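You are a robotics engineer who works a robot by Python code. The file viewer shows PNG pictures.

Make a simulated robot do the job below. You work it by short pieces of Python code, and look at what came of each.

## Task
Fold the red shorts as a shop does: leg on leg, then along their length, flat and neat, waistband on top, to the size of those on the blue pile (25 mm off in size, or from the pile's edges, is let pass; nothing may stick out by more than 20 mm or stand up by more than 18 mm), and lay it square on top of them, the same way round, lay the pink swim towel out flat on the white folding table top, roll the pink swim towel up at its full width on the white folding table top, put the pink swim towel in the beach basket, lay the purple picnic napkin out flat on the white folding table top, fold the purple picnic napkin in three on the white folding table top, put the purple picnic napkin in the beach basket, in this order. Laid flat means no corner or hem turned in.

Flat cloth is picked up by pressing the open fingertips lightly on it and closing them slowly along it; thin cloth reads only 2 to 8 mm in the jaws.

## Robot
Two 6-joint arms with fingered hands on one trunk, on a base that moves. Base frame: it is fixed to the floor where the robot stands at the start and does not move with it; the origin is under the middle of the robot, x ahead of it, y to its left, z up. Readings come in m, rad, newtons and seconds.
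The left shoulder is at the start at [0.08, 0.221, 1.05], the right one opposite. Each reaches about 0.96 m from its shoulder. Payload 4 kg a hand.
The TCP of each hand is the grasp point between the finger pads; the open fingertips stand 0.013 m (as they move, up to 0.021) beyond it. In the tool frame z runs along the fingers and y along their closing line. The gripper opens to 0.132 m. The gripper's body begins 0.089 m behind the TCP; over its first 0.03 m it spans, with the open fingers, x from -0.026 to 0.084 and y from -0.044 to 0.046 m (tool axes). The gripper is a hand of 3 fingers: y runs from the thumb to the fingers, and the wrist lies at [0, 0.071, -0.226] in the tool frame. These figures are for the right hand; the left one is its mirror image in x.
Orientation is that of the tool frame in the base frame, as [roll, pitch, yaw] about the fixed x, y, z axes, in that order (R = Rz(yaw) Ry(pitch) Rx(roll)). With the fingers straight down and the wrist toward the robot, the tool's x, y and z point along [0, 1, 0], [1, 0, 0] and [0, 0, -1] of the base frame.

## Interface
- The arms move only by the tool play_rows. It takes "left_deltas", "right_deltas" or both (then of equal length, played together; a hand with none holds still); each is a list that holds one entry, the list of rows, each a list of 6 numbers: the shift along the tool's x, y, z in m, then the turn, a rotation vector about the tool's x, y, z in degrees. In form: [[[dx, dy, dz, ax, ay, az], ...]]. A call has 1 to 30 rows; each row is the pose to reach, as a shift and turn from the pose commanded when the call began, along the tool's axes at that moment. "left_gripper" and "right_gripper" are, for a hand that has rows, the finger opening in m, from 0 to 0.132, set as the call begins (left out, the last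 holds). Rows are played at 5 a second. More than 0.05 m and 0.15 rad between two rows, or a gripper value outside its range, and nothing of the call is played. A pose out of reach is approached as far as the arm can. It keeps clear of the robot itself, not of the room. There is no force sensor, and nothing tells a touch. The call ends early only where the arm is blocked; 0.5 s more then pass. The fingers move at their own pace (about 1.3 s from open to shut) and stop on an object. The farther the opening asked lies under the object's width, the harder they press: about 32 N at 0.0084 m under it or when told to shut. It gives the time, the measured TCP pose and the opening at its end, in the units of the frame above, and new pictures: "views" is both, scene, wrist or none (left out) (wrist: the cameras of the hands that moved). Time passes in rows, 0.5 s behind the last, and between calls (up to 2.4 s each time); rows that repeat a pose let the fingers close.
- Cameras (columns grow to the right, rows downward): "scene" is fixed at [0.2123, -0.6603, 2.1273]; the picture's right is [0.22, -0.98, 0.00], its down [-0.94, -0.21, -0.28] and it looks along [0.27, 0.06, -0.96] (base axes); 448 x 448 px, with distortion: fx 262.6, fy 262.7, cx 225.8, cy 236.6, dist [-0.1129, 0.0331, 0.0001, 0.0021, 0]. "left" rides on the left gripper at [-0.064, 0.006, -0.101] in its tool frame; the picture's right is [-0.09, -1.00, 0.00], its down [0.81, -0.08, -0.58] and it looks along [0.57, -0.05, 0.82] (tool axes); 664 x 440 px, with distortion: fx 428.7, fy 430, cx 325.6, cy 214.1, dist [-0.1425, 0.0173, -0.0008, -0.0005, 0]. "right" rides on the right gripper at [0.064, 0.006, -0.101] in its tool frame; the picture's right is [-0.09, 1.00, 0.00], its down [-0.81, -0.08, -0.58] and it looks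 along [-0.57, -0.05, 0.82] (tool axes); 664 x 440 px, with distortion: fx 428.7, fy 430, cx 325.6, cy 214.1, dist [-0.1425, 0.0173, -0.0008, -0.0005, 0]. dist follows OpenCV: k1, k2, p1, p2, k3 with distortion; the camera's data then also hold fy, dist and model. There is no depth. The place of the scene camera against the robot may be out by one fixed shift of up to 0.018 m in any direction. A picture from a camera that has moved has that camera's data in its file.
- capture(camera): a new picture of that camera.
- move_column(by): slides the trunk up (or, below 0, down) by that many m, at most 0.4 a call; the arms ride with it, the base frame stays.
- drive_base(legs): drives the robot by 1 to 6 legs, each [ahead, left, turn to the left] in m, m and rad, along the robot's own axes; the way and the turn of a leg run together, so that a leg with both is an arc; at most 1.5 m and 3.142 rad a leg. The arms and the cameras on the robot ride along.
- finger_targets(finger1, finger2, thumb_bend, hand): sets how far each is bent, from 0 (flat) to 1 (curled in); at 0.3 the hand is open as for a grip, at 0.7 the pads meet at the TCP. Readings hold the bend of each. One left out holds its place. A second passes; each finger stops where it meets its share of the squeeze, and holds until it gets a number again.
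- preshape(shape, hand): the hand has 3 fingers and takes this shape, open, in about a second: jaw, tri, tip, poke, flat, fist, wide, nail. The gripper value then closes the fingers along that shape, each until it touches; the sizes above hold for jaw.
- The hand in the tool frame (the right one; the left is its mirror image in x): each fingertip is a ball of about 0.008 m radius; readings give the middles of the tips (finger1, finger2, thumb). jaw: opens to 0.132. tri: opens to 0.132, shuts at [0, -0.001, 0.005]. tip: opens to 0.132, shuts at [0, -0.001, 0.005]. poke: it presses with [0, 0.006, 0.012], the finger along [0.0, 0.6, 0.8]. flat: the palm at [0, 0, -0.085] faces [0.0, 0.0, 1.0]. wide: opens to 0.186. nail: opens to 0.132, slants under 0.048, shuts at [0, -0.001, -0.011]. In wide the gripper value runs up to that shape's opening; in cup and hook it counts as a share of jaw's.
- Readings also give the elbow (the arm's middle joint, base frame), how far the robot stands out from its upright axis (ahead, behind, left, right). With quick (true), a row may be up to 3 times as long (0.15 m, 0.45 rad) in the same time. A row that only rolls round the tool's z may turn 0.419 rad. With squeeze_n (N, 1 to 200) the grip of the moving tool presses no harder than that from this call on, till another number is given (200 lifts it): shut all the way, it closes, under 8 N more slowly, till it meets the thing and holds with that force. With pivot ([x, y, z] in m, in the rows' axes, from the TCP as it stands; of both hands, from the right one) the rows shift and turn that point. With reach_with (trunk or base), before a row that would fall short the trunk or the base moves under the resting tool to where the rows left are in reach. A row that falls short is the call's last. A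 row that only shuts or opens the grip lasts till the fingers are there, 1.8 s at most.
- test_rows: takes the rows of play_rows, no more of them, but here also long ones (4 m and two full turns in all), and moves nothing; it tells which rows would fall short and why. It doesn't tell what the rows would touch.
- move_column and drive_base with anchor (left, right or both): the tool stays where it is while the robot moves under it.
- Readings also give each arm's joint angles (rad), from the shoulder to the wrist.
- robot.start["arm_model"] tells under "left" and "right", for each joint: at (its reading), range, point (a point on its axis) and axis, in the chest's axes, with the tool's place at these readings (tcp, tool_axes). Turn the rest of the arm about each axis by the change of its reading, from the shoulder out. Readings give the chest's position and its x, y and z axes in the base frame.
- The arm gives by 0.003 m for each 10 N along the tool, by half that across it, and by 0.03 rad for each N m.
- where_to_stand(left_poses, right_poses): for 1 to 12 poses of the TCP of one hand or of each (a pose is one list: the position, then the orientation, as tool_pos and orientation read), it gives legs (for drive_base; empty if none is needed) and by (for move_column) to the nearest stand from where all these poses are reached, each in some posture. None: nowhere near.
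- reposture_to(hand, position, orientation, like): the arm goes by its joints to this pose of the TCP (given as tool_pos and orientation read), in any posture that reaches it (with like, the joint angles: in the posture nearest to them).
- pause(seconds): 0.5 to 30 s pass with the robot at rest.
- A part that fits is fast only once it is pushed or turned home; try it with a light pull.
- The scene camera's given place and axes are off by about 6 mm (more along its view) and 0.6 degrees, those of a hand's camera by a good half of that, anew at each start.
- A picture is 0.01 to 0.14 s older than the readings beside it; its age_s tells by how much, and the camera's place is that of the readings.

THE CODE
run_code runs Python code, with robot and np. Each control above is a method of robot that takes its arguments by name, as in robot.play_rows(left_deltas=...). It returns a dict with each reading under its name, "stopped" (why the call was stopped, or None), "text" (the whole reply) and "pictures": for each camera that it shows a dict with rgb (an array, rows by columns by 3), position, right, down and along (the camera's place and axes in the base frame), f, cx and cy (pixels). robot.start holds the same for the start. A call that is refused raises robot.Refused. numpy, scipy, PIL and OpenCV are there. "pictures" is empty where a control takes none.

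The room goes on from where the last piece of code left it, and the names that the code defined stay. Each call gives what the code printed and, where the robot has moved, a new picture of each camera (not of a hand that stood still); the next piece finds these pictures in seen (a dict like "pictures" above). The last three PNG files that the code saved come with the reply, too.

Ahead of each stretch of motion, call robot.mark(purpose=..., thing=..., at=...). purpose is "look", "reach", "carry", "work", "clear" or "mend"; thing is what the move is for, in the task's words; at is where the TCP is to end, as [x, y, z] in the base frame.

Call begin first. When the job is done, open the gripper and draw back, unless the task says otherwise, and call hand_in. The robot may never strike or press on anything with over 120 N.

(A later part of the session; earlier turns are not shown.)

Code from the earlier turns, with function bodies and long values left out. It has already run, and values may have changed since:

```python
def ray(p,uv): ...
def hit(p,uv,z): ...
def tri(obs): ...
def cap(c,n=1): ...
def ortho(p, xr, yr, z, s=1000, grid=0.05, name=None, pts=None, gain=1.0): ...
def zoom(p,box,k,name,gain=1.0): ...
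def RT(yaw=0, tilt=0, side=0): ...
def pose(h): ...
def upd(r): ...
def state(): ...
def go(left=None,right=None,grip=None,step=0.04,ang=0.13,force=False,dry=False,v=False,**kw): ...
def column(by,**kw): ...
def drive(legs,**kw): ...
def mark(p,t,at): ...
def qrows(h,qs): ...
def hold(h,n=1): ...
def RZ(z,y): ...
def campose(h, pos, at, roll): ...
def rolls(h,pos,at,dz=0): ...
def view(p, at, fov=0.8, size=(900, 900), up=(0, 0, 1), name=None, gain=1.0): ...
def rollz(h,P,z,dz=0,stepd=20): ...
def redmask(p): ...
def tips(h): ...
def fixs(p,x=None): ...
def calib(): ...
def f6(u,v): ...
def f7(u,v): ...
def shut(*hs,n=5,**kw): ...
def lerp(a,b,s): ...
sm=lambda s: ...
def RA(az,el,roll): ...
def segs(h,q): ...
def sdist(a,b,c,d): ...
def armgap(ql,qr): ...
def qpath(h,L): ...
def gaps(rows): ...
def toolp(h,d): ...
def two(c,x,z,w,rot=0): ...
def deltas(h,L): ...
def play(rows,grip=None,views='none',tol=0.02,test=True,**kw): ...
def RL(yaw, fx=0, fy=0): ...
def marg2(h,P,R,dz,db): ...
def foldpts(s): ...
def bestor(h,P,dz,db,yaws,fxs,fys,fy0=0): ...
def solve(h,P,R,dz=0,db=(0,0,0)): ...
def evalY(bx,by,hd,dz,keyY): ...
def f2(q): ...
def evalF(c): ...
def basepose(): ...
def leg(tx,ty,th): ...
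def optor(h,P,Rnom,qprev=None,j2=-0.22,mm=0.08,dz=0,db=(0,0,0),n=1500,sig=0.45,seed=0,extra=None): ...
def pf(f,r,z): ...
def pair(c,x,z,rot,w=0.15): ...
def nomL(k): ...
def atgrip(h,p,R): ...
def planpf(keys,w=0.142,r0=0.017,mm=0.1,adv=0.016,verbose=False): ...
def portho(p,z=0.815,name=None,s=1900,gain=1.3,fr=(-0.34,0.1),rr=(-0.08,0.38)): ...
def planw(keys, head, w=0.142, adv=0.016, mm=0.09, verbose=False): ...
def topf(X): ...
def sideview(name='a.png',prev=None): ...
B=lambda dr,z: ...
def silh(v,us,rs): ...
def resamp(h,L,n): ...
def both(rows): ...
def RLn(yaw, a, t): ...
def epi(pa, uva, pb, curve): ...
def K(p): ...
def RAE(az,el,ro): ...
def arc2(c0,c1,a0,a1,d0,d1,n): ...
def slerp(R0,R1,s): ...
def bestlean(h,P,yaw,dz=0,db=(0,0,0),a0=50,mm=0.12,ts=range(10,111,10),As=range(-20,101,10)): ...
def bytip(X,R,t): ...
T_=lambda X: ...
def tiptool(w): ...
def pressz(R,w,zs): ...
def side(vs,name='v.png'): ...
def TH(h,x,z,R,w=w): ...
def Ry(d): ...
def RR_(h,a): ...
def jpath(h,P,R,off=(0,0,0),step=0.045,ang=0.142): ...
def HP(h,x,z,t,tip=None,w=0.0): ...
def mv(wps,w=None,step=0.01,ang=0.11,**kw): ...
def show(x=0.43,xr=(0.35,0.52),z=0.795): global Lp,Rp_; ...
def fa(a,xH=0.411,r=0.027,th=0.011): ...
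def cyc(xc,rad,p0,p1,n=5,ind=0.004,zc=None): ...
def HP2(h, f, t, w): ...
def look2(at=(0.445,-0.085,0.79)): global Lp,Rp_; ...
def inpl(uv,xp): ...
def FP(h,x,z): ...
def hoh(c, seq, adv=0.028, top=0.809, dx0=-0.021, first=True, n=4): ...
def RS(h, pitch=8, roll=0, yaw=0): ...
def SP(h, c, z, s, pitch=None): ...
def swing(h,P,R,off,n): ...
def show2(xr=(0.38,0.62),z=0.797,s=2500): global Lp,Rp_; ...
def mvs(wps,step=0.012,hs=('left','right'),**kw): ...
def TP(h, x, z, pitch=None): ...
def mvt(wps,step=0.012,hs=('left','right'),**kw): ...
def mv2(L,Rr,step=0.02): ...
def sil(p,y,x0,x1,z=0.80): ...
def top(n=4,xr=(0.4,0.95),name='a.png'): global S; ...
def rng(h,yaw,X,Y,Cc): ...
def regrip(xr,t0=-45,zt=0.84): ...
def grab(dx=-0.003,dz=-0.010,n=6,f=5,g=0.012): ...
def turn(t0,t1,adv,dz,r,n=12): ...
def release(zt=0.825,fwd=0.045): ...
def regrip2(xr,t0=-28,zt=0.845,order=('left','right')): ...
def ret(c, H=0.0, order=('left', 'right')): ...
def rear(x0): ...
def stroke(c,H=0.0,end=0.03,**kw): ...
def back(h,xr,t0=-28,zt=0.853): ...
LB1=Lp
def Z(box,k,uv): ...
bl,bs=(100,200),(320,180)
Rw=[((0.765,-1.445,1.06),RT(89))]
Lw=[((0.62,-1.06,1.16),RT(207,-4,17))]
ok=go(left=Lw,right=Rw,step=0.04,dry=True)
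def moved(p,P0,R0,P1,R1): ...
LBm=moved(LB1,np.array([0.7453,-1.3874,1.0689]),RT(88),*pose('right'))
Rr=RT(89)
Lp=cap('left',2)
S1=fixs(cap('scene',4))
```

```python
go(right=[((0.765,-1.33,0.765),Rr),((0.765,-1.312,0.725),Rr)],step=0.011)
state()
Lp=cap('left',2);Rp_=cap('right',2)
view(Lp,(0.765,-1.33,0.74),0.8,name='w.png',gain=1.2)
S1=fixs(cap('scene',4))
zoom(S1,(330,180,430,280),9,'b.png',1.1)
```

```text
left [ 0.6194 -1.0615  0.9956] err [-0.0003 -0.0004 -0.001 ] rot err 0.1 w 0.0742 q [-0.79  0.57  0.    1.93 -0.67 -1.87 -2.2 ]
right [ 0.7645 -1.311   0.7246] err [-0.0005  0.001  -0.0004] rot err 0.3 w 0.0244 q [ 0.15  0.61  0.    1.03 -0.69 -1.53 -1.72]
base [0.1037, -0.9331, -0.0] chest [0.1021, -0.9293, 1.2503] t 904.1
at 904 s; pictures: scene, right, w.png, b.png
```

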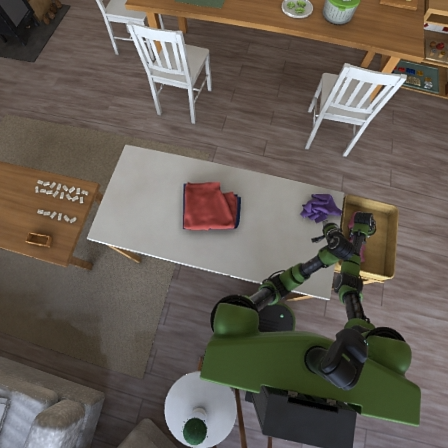

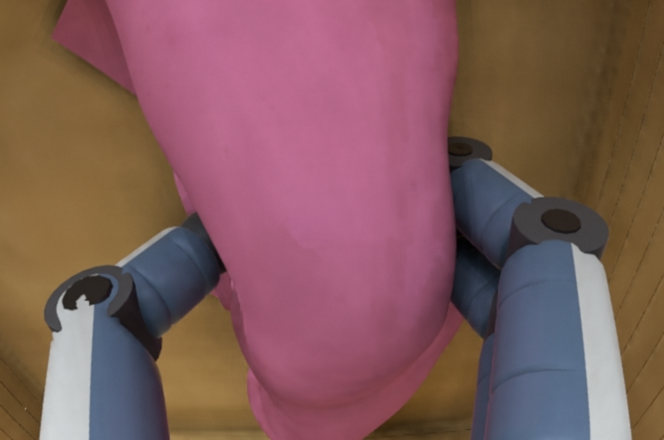

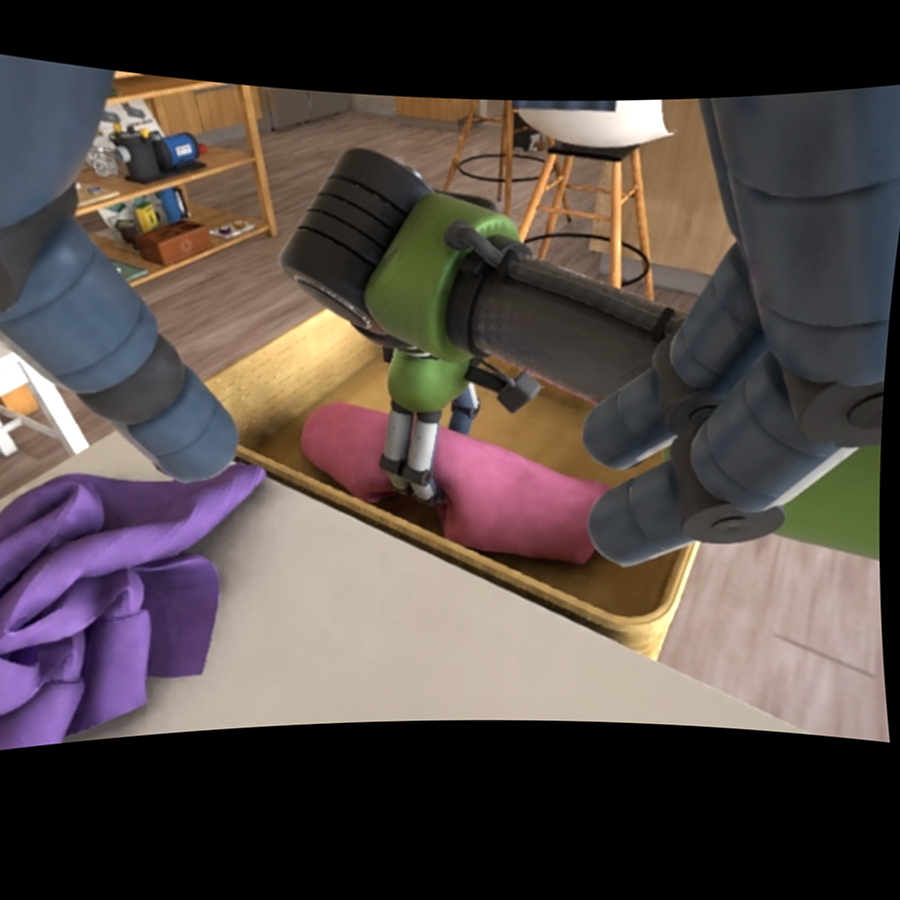

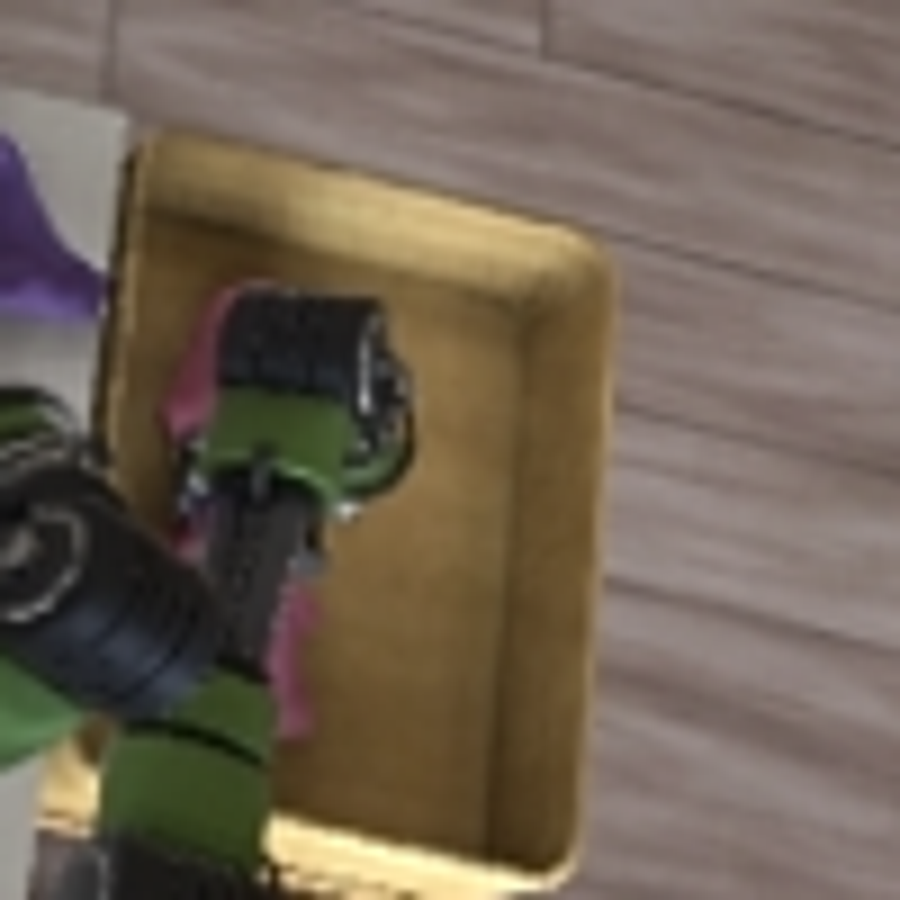

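```python
go(right=[((0.765,-1.303,0.709),Rr)],step=0.008)
mark('clear','pink swim towel',(0.765,-1.305,0.86))
go(right=[((0.765,-1.303,0.709),Rr),((0.765,-1.303,0.710),Rr)],grip={'right':0.055})
Rp_=cap('right',1)
go(right=[((0.765,-1.303,0.711),Rr),((0.765,-1.304,0.714),Rr)],grip={'right':0.088})
Rp2=cap('right',1)
state()
Lp=cap('left',2)
view(Lp,(0.765,-1.33,0.74),0.8,name='w.png',gain=1.2)
side([Rp_,Rp2],'v.png')
```

```text
left [ 0.6194 -1.0616  0.9956] err [-0.0003 -0.0005 -0.001 ] rot err 0.1 w 0.0742 q [-0.79  0.57  0.    1.93 -0.67 -1.87 -2.2 ]
right [ 0.7657 -1.3029  0.714 ] err [0.0007 0.0011 0.    ] rot err 0.3 w 0.0915 q [ 0.14  0.61  0.    1.   -0.69 -1.52 -1.69]
base [0.1037, -0.9331, -0.0] chest [0.1027, -0.9295, 1.25] t 908.6
at 909 s; pictures: scene, right, w.png, v.png
```

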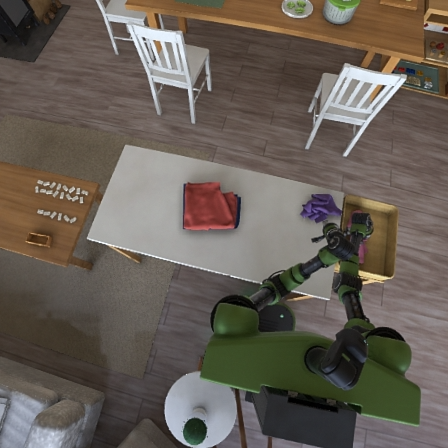

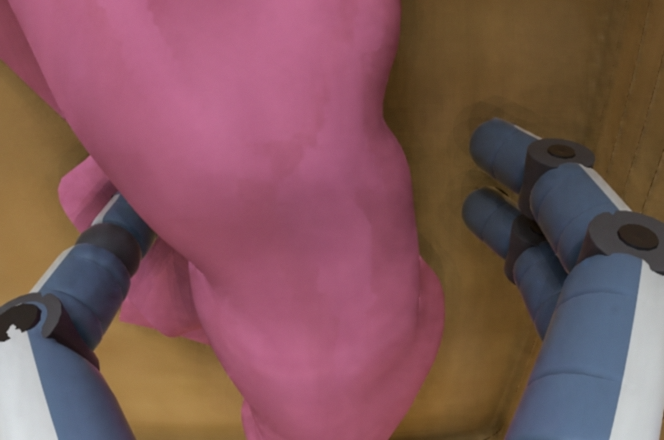

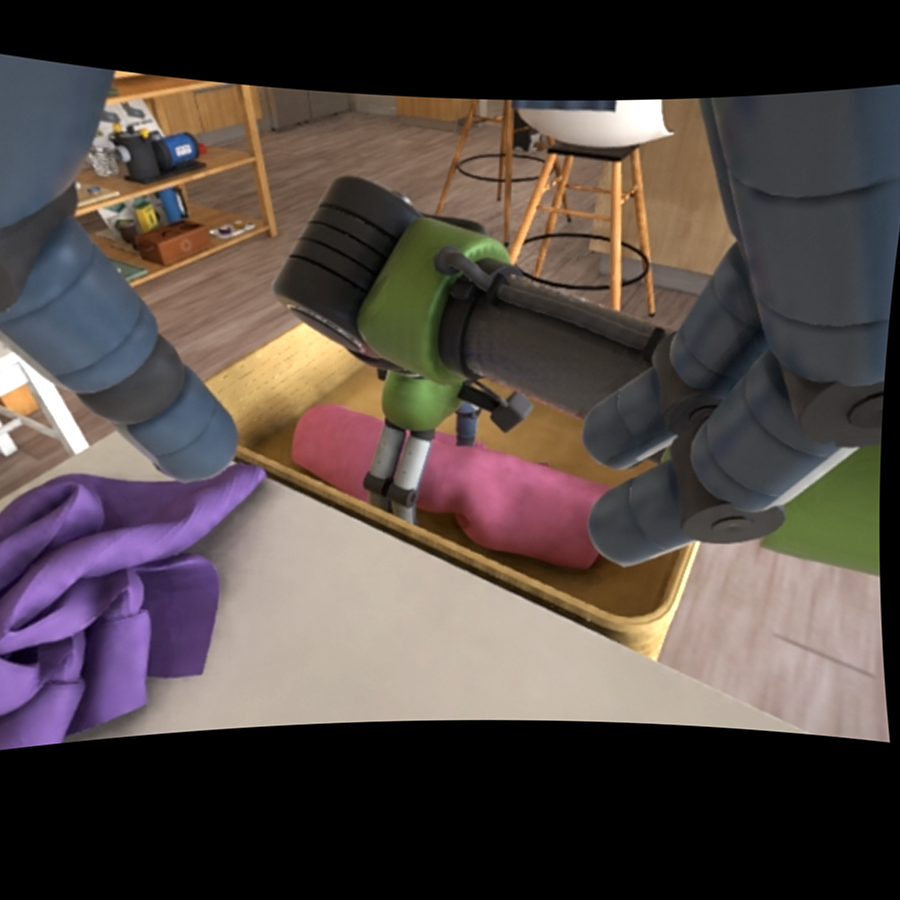

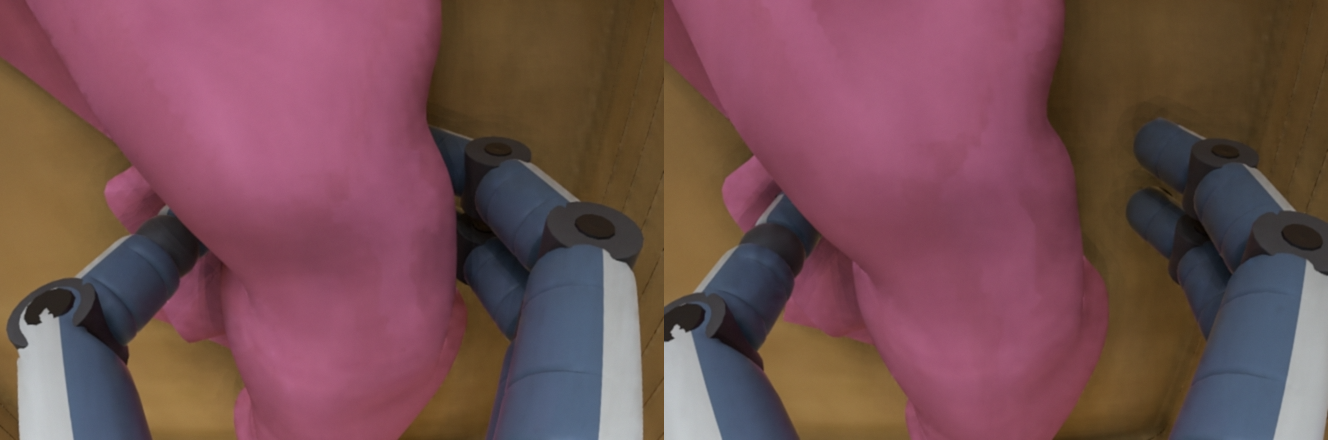

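```python
go(right=[((0.765,-1.322,0.724),Rr),((0.765,-1.33,0.745),Rr),((0.765,-1.33,0.78),Rr),((0.755,-1.33,0.90),Rr)],step=[0.008,0.011,0.018,0.04],grip={'right':0.102})
state()
Lp=cap('left',2);Rp_=cap('right',2)
view(Lp,(0.765,-1.33,0.74),0.8,name='w.png',gain=1.2)
ortho(Rp_,(0.5,1.02),(-1.56,-1.0),0.72,s=1600,name='a.png',gain=1.2)
```

```text
left [ 0.6194 -1.0615  0.9955] err [-0.0003 -0.0004 -0.0011] rot err 0.1 w 0.0742 q [-0.79  0.57  0.    1.93 -0.67 -1.87 -2.2 ]
right [ 0.7549 -1.3277  0.8989] err [-0.0001  0.0023 -0.0011] rot err 0.4 w 0.1031 q [ 0.19  0.69  0.    1.41 -0.72 -1.87 -2.04]
base [0.1037, -0.9331, -0.0] chest [0.1027, -0.9296, 1.25] t 911.8
at 912 s; pictures: scene, right, w.png, a.png
```

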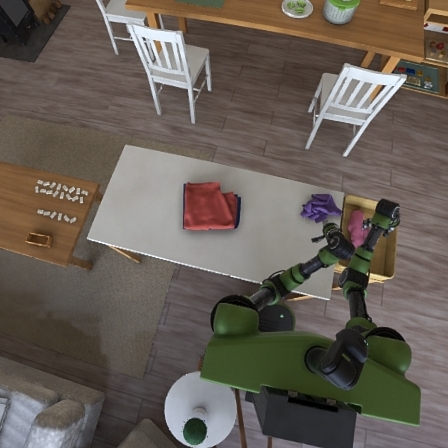

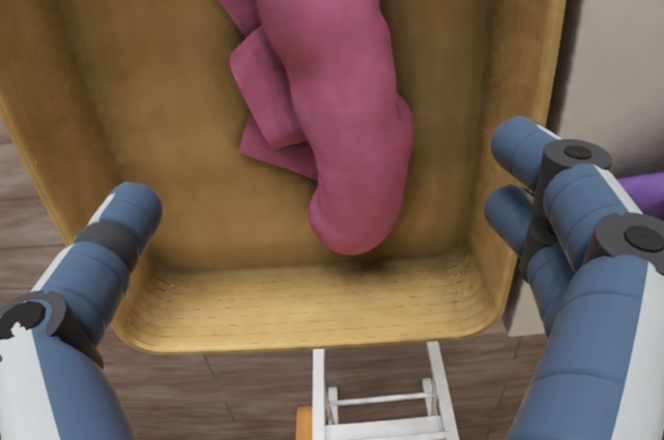

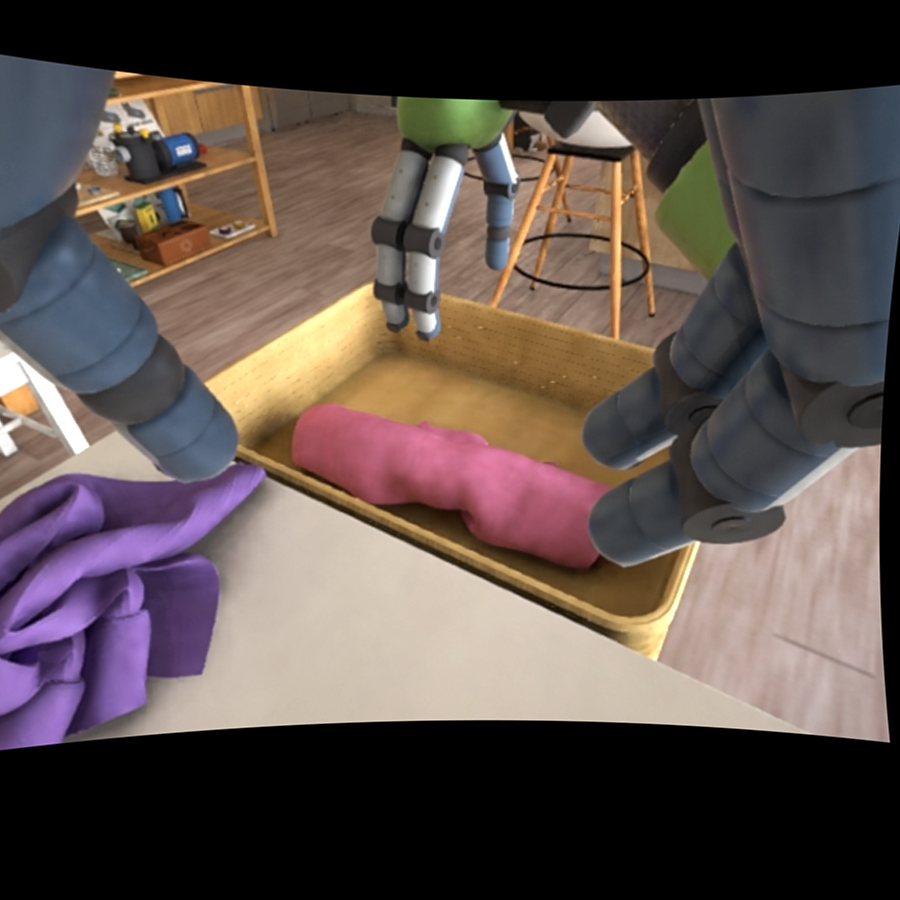

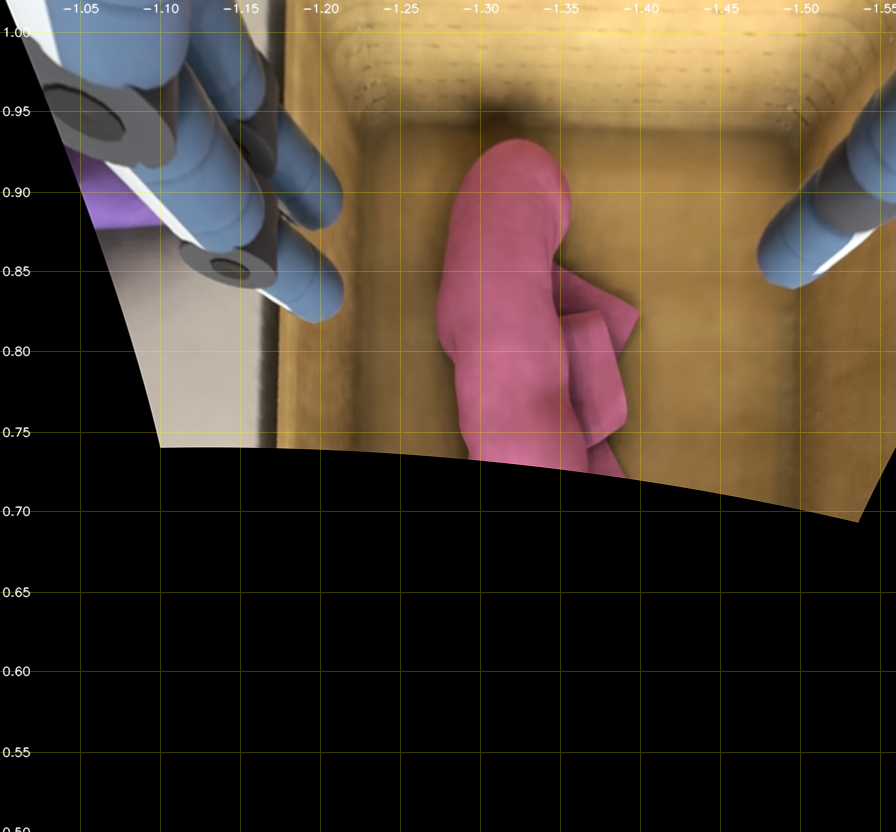

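```python
Lp=cap('left',6);LN1=Lp
view(Lp,(0.85,-1.07,0.80),0.5,size=(1100,900),name='w.png',gain=1.5)
view(LB1,(0.85,-1.07,0.80),0.33,size=(1100,900),name='a.png',gain=1.5)
S1=fixs(cap('scene',12));SN1=S1
ortho(S1,(0.7,1.0),(-1.23,-0.9),0.79,s=3000,name='b.png',gain=1.4)
```

```text
at 912 s; pictures: w.png, a.png, b.png
```

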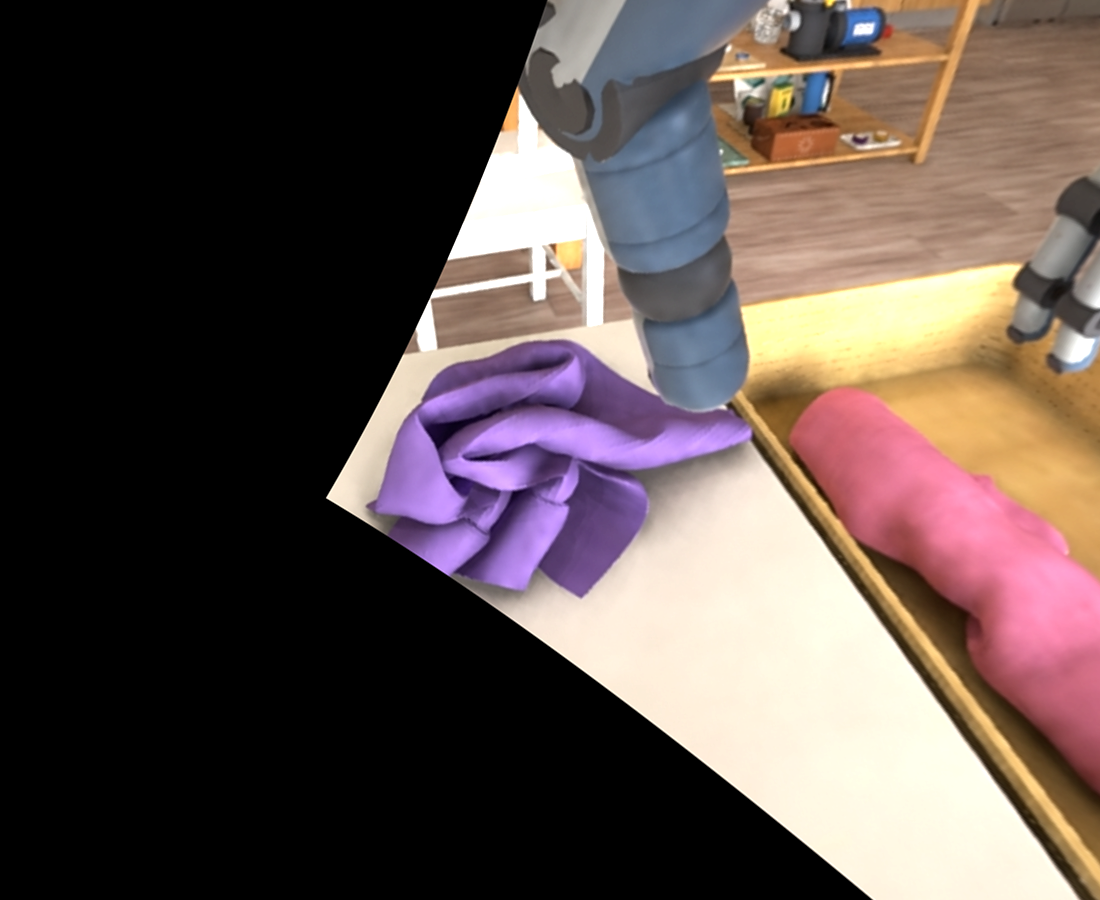

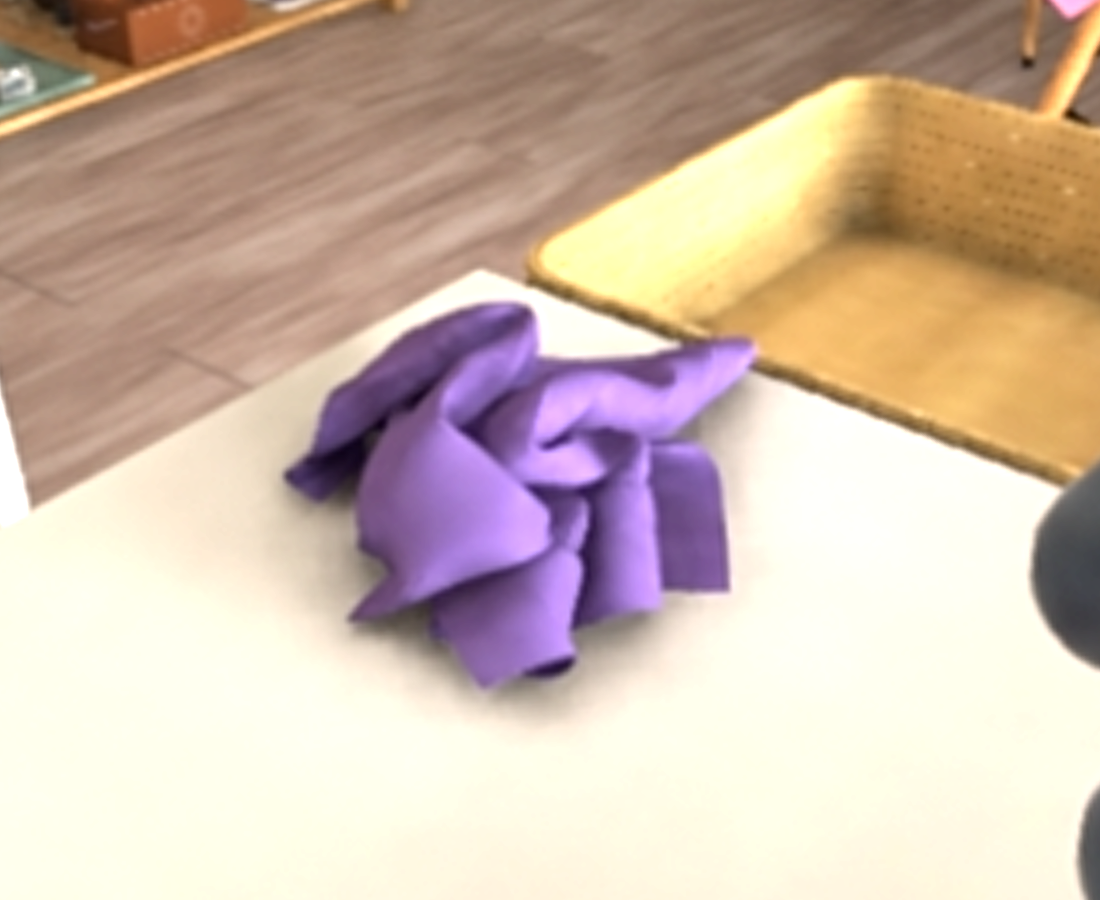

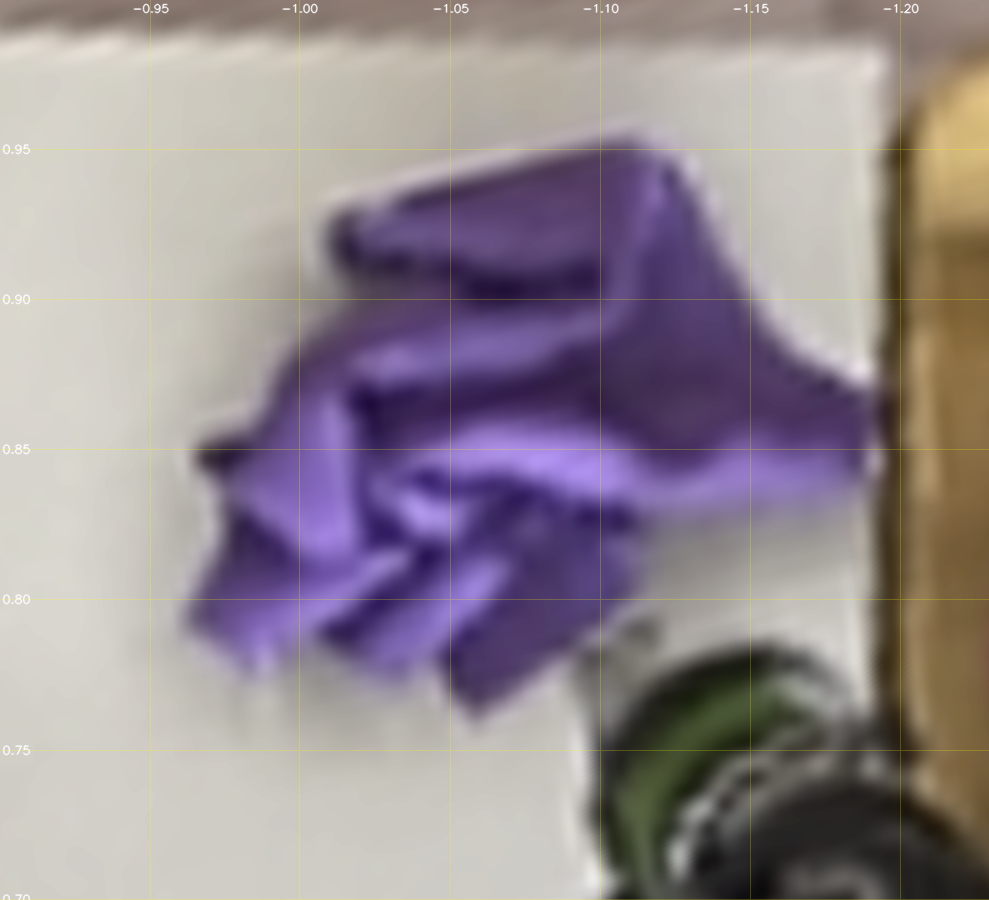

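```python
mark('reach','purple picnic napkin',(0.775,-1.08,0.90))
Lw=[((0.66,-0.93,0.98),RT(204,-4,10)),((0.72,-0.85,0.95),RT(200,-8,0))]
Rw=[((0.75,-1.24,0.915),RT(105,-3,3)),((0.775,-1.085,0.90),RT(128,-5,0))]
ok=go(left=Lw,right=Rw,step=0.04,dry=True)
if ok:
    go(left=Lw,right=Rw,step=0.04,grip={'left':0.07,'right':0.06})
    state()
    Lp=cap('left',4);Rp_=cap('right',4);LN2,RN2=Lp,Rp_
    view(Lp,(0.83,-1.03,0.80),0.5,size=(1100,900),name='w.png',gain=1.4)
    view(Rp_,(0.83,-1.03,0.80),0.7,size=(1100,900),name='a.png',gain=1.4)
```

```text
chk left n 8 margin 0.14 elbowz 0.94 jump 0.08 qend [-0.38  0.52  0.    1.88 -0.52 -1.68 -2.67]  []
chk right n 8 margin 0.13 elbowz 0.96 jump 0.07 qend [-0.25  0.62  0.    1.53 -0.71 -1.72 -2.25]  []
left [ 0.7191 -0.8504  0.9491] err [-0.0009 -0.0004 -0.0009] rot err 0.4 w 0.0697 q [-0.38  0.5   0.    1.89 -0.52 -1.68 -2.66]
right [ 0.7748 -1.084   0.8981] err [-0.0002  0.001  -0.0019] rot err 0.2 w 0.0597 q [-0.25  0.61  0.    1.53 -0.71 -1.71 -2.25]
base [0.1037, -0.9331, -0.0] chest [0.1042, -0.9271, 1.2498] t 914.4
at 914 s; pictures: scene, right, left, w.png, a.png
```

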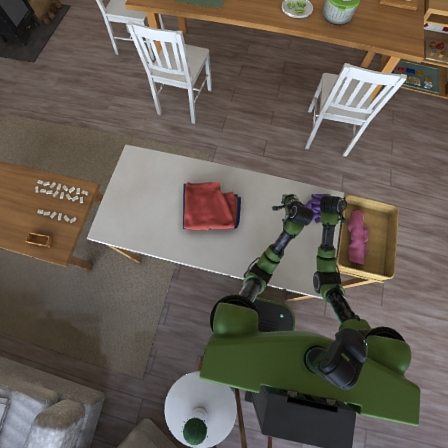

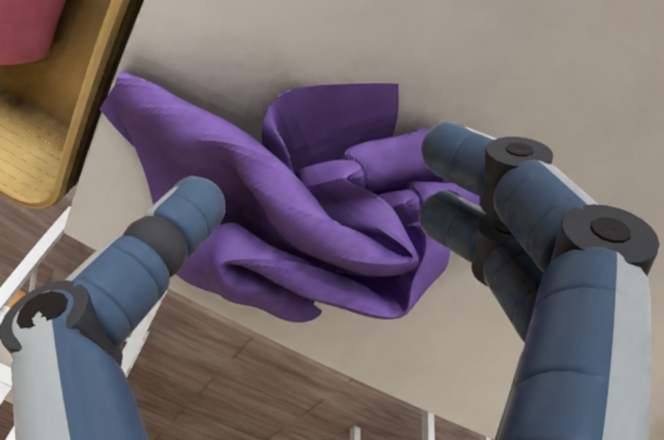

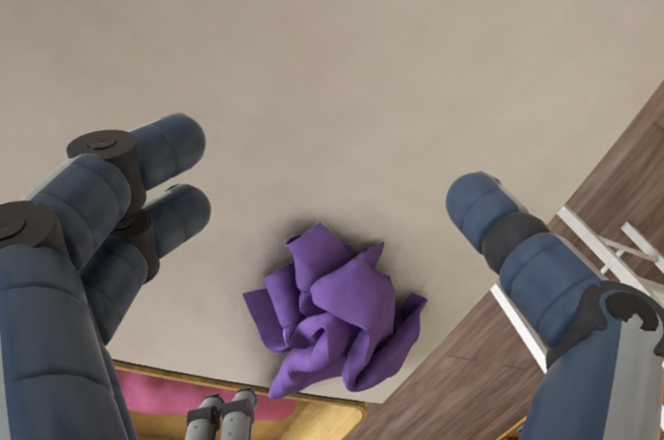

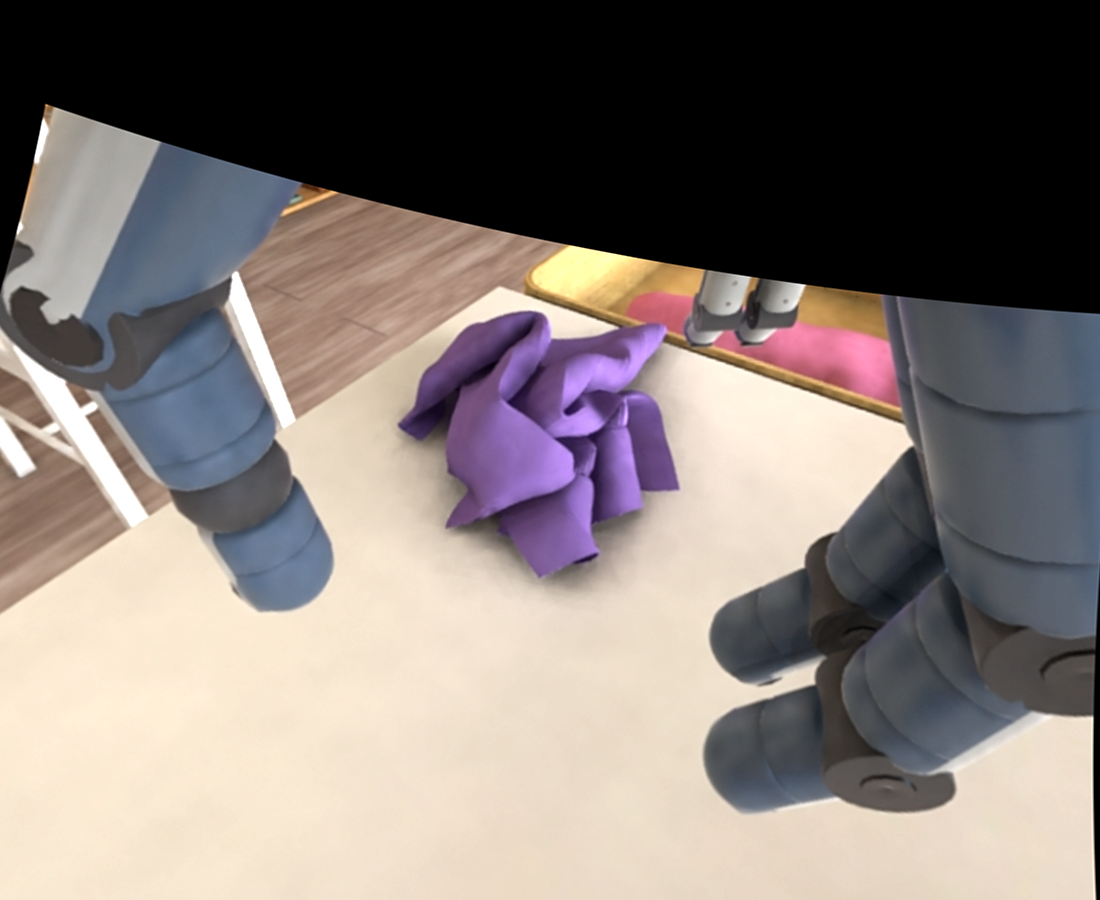

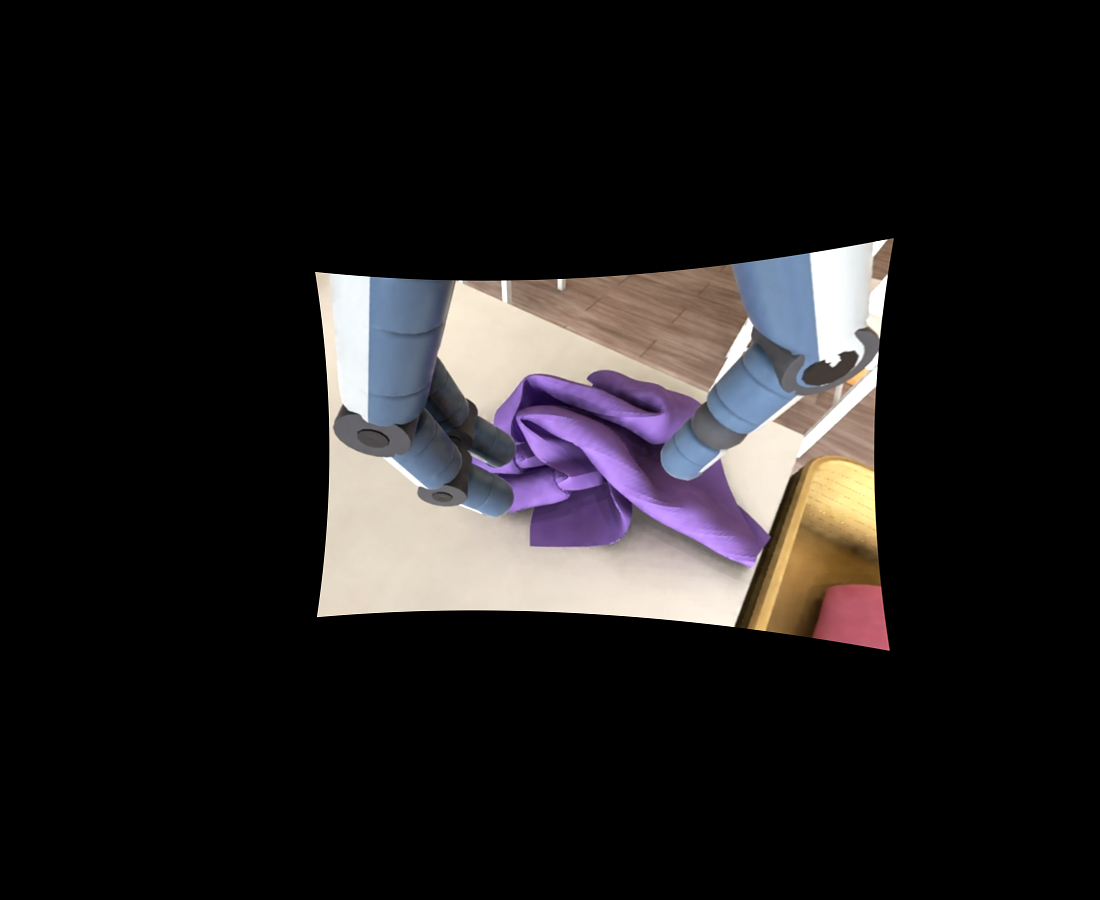

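```python
Lp=cap('left',10);Rp_=cap('right',10);LN2,RN2=Lp,Rp_
zoom(Lp,(230,205,440,410),5,'a.png',1.7)
zoom(Rp_,(90,60,490,330),3,'b.png',1.7)
zoom(LN1,(425,0,664,200),5,'c.png',1.7)
```

```text
at 914 s; pictures: a.png, b.png, c.png
```

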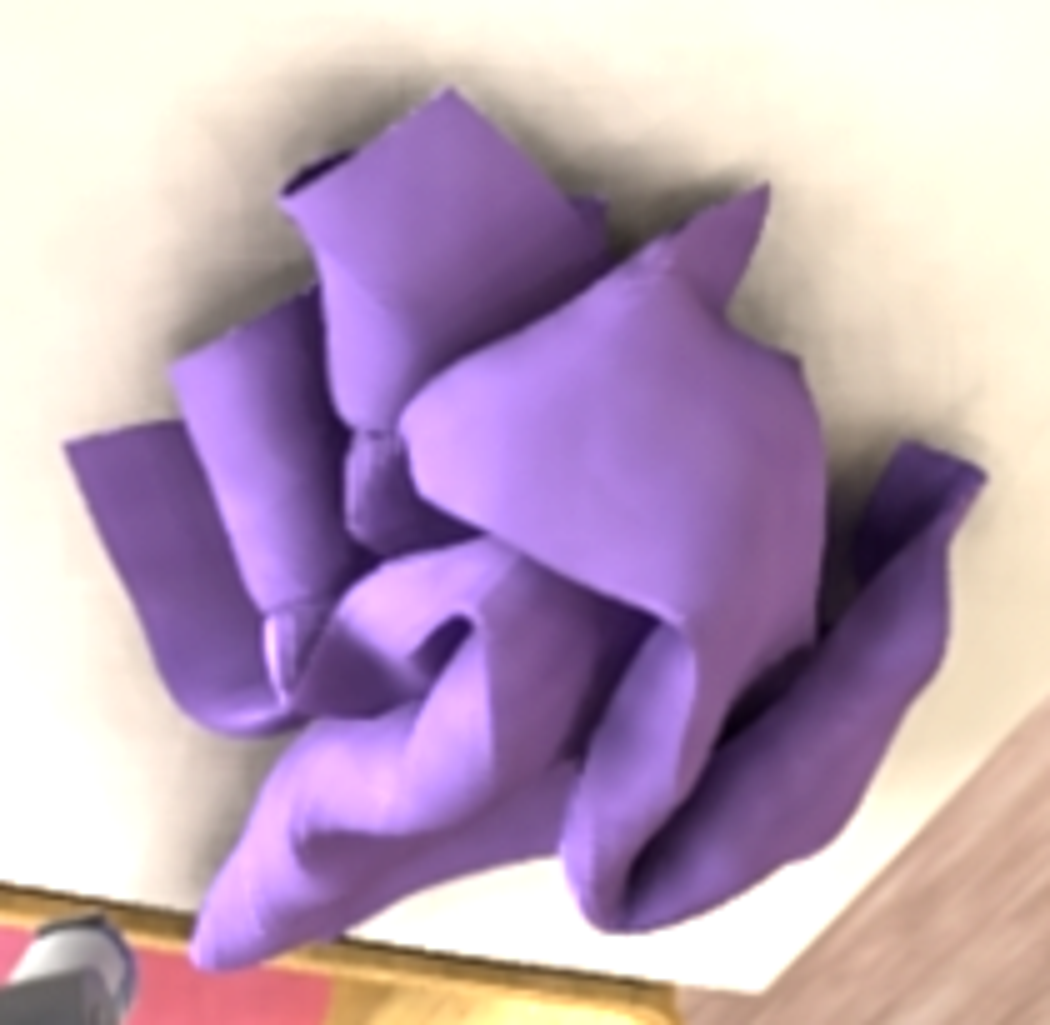

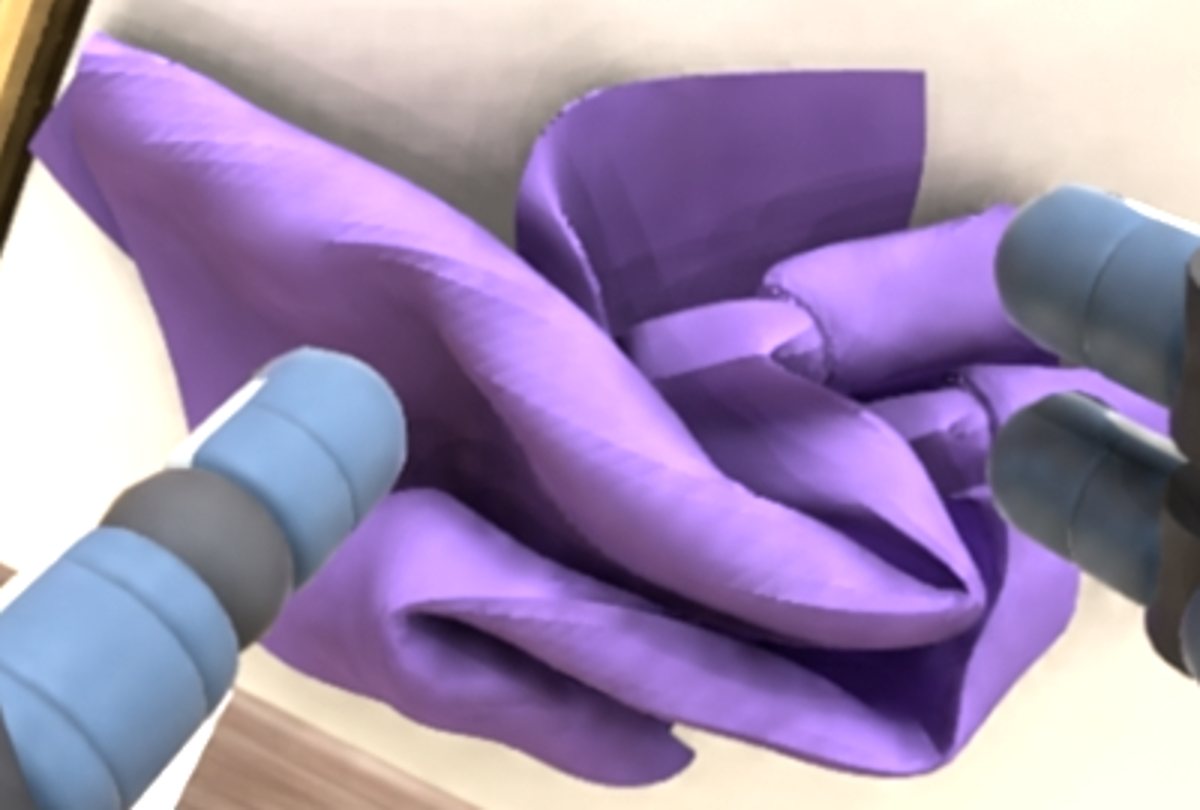

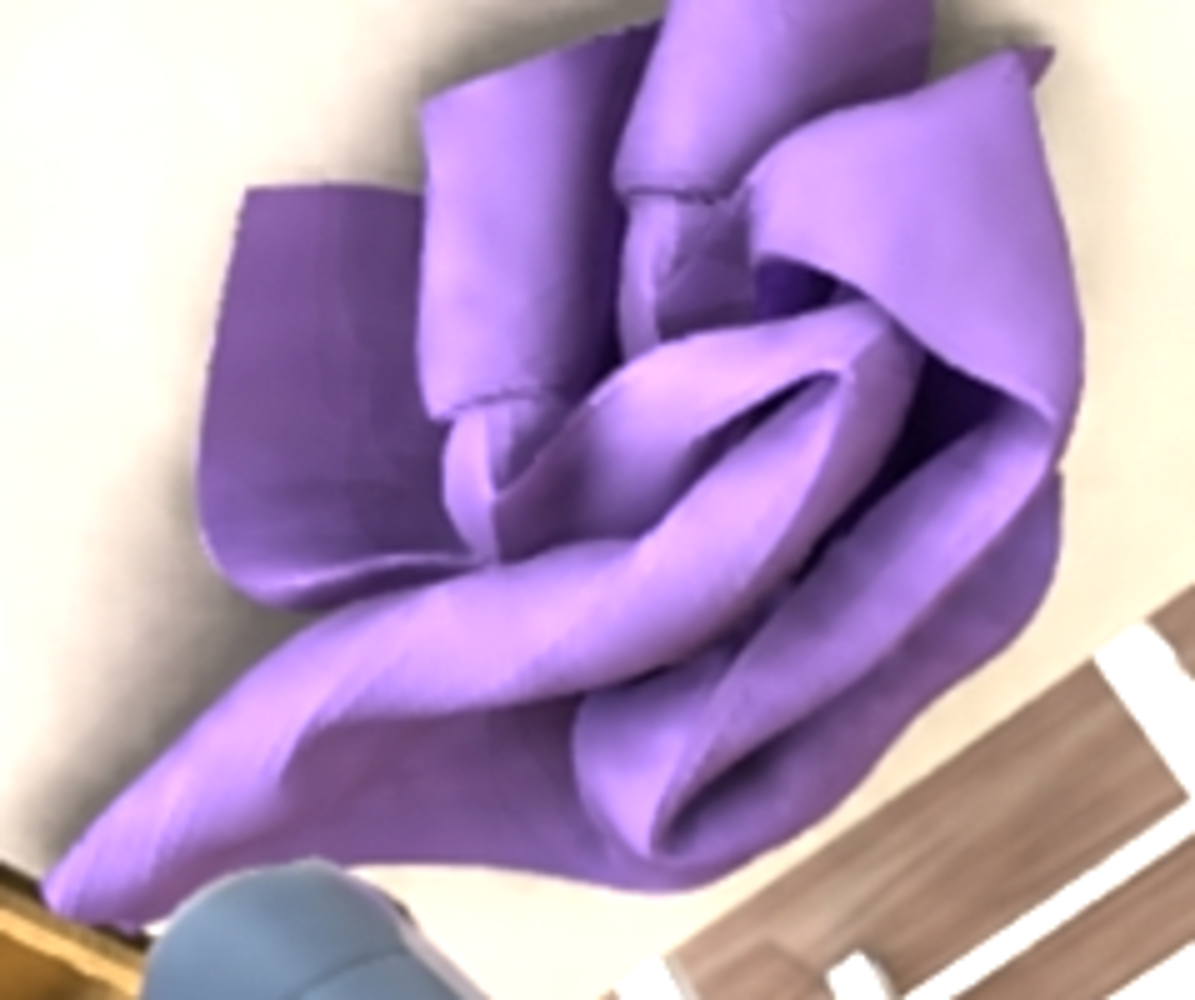

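```python
bL=(230,205);bR=(90,60);bC=(425,0)
obsA=[(LN2,Z(bL,5,(64,443))),(RN2,Z(bR,3,(924,70))),(LN1,Z(bC,5,(246,187)))]
print('A',tri(obsA))
print('p2',tri([(LN2,Z(bL,5,(170,372))),(RN2,Z(bR,3,(1008,204))),(LN1,Z(bC,5,(421,105)))]))
zoom(LB1,(255,180,385,290),8,'a.png',1.6)
def toA(p,box,k,uv,z=0.783): return hit(p,[Z(box,k,uv)],z)[0].round(4)
for uv in [(924,70),(912,220),(700,76),(600,90),(620,320)]: print(uv,toA(RN2,bR,3,uv))
for uv in [(64,443),(185,422),(160,670)]: print(uv,toA(LN2,bL,5,uv))
ortho(RN2,(0.72,0.9),(-1.2,-0.98),0.783,s=4500,grid=0.01,name='b.png',gain=1.6)
```

```text
A (array([ 0.7644, -1.0598,  0.7807]), [array([1.3, 0.3]), array([ 1.1, -3.2]), array([0.8, 0.2])])
p2 (array([ 0.7743, -1.0339,  0.7851]), [array([1.1, 0.3]), array([ 1., -3.]), array([1. , 0.2])])
(924, 70) [ 0.7656 -1.0598  0.783 ]
(912, 220) [ 0.7889 -1.0446  0.783 ]
(700, 76) [ 0.7882 -1.0907  0.783 ]
(600, 90) [ 0.8002 -1.1039  0.783 ]
(620, 320) [ 0.8377 -1.0777  0.783 ]
(64, 443) [ 0.7625 -1.0575  0.783 ]
(185, 422) [ 0.7807 -1.0461  0.783 ]
(160, 670) [ 0.8001 -1.1111  0.783 ]
at 914 s; pictures: a.png, b.png
```

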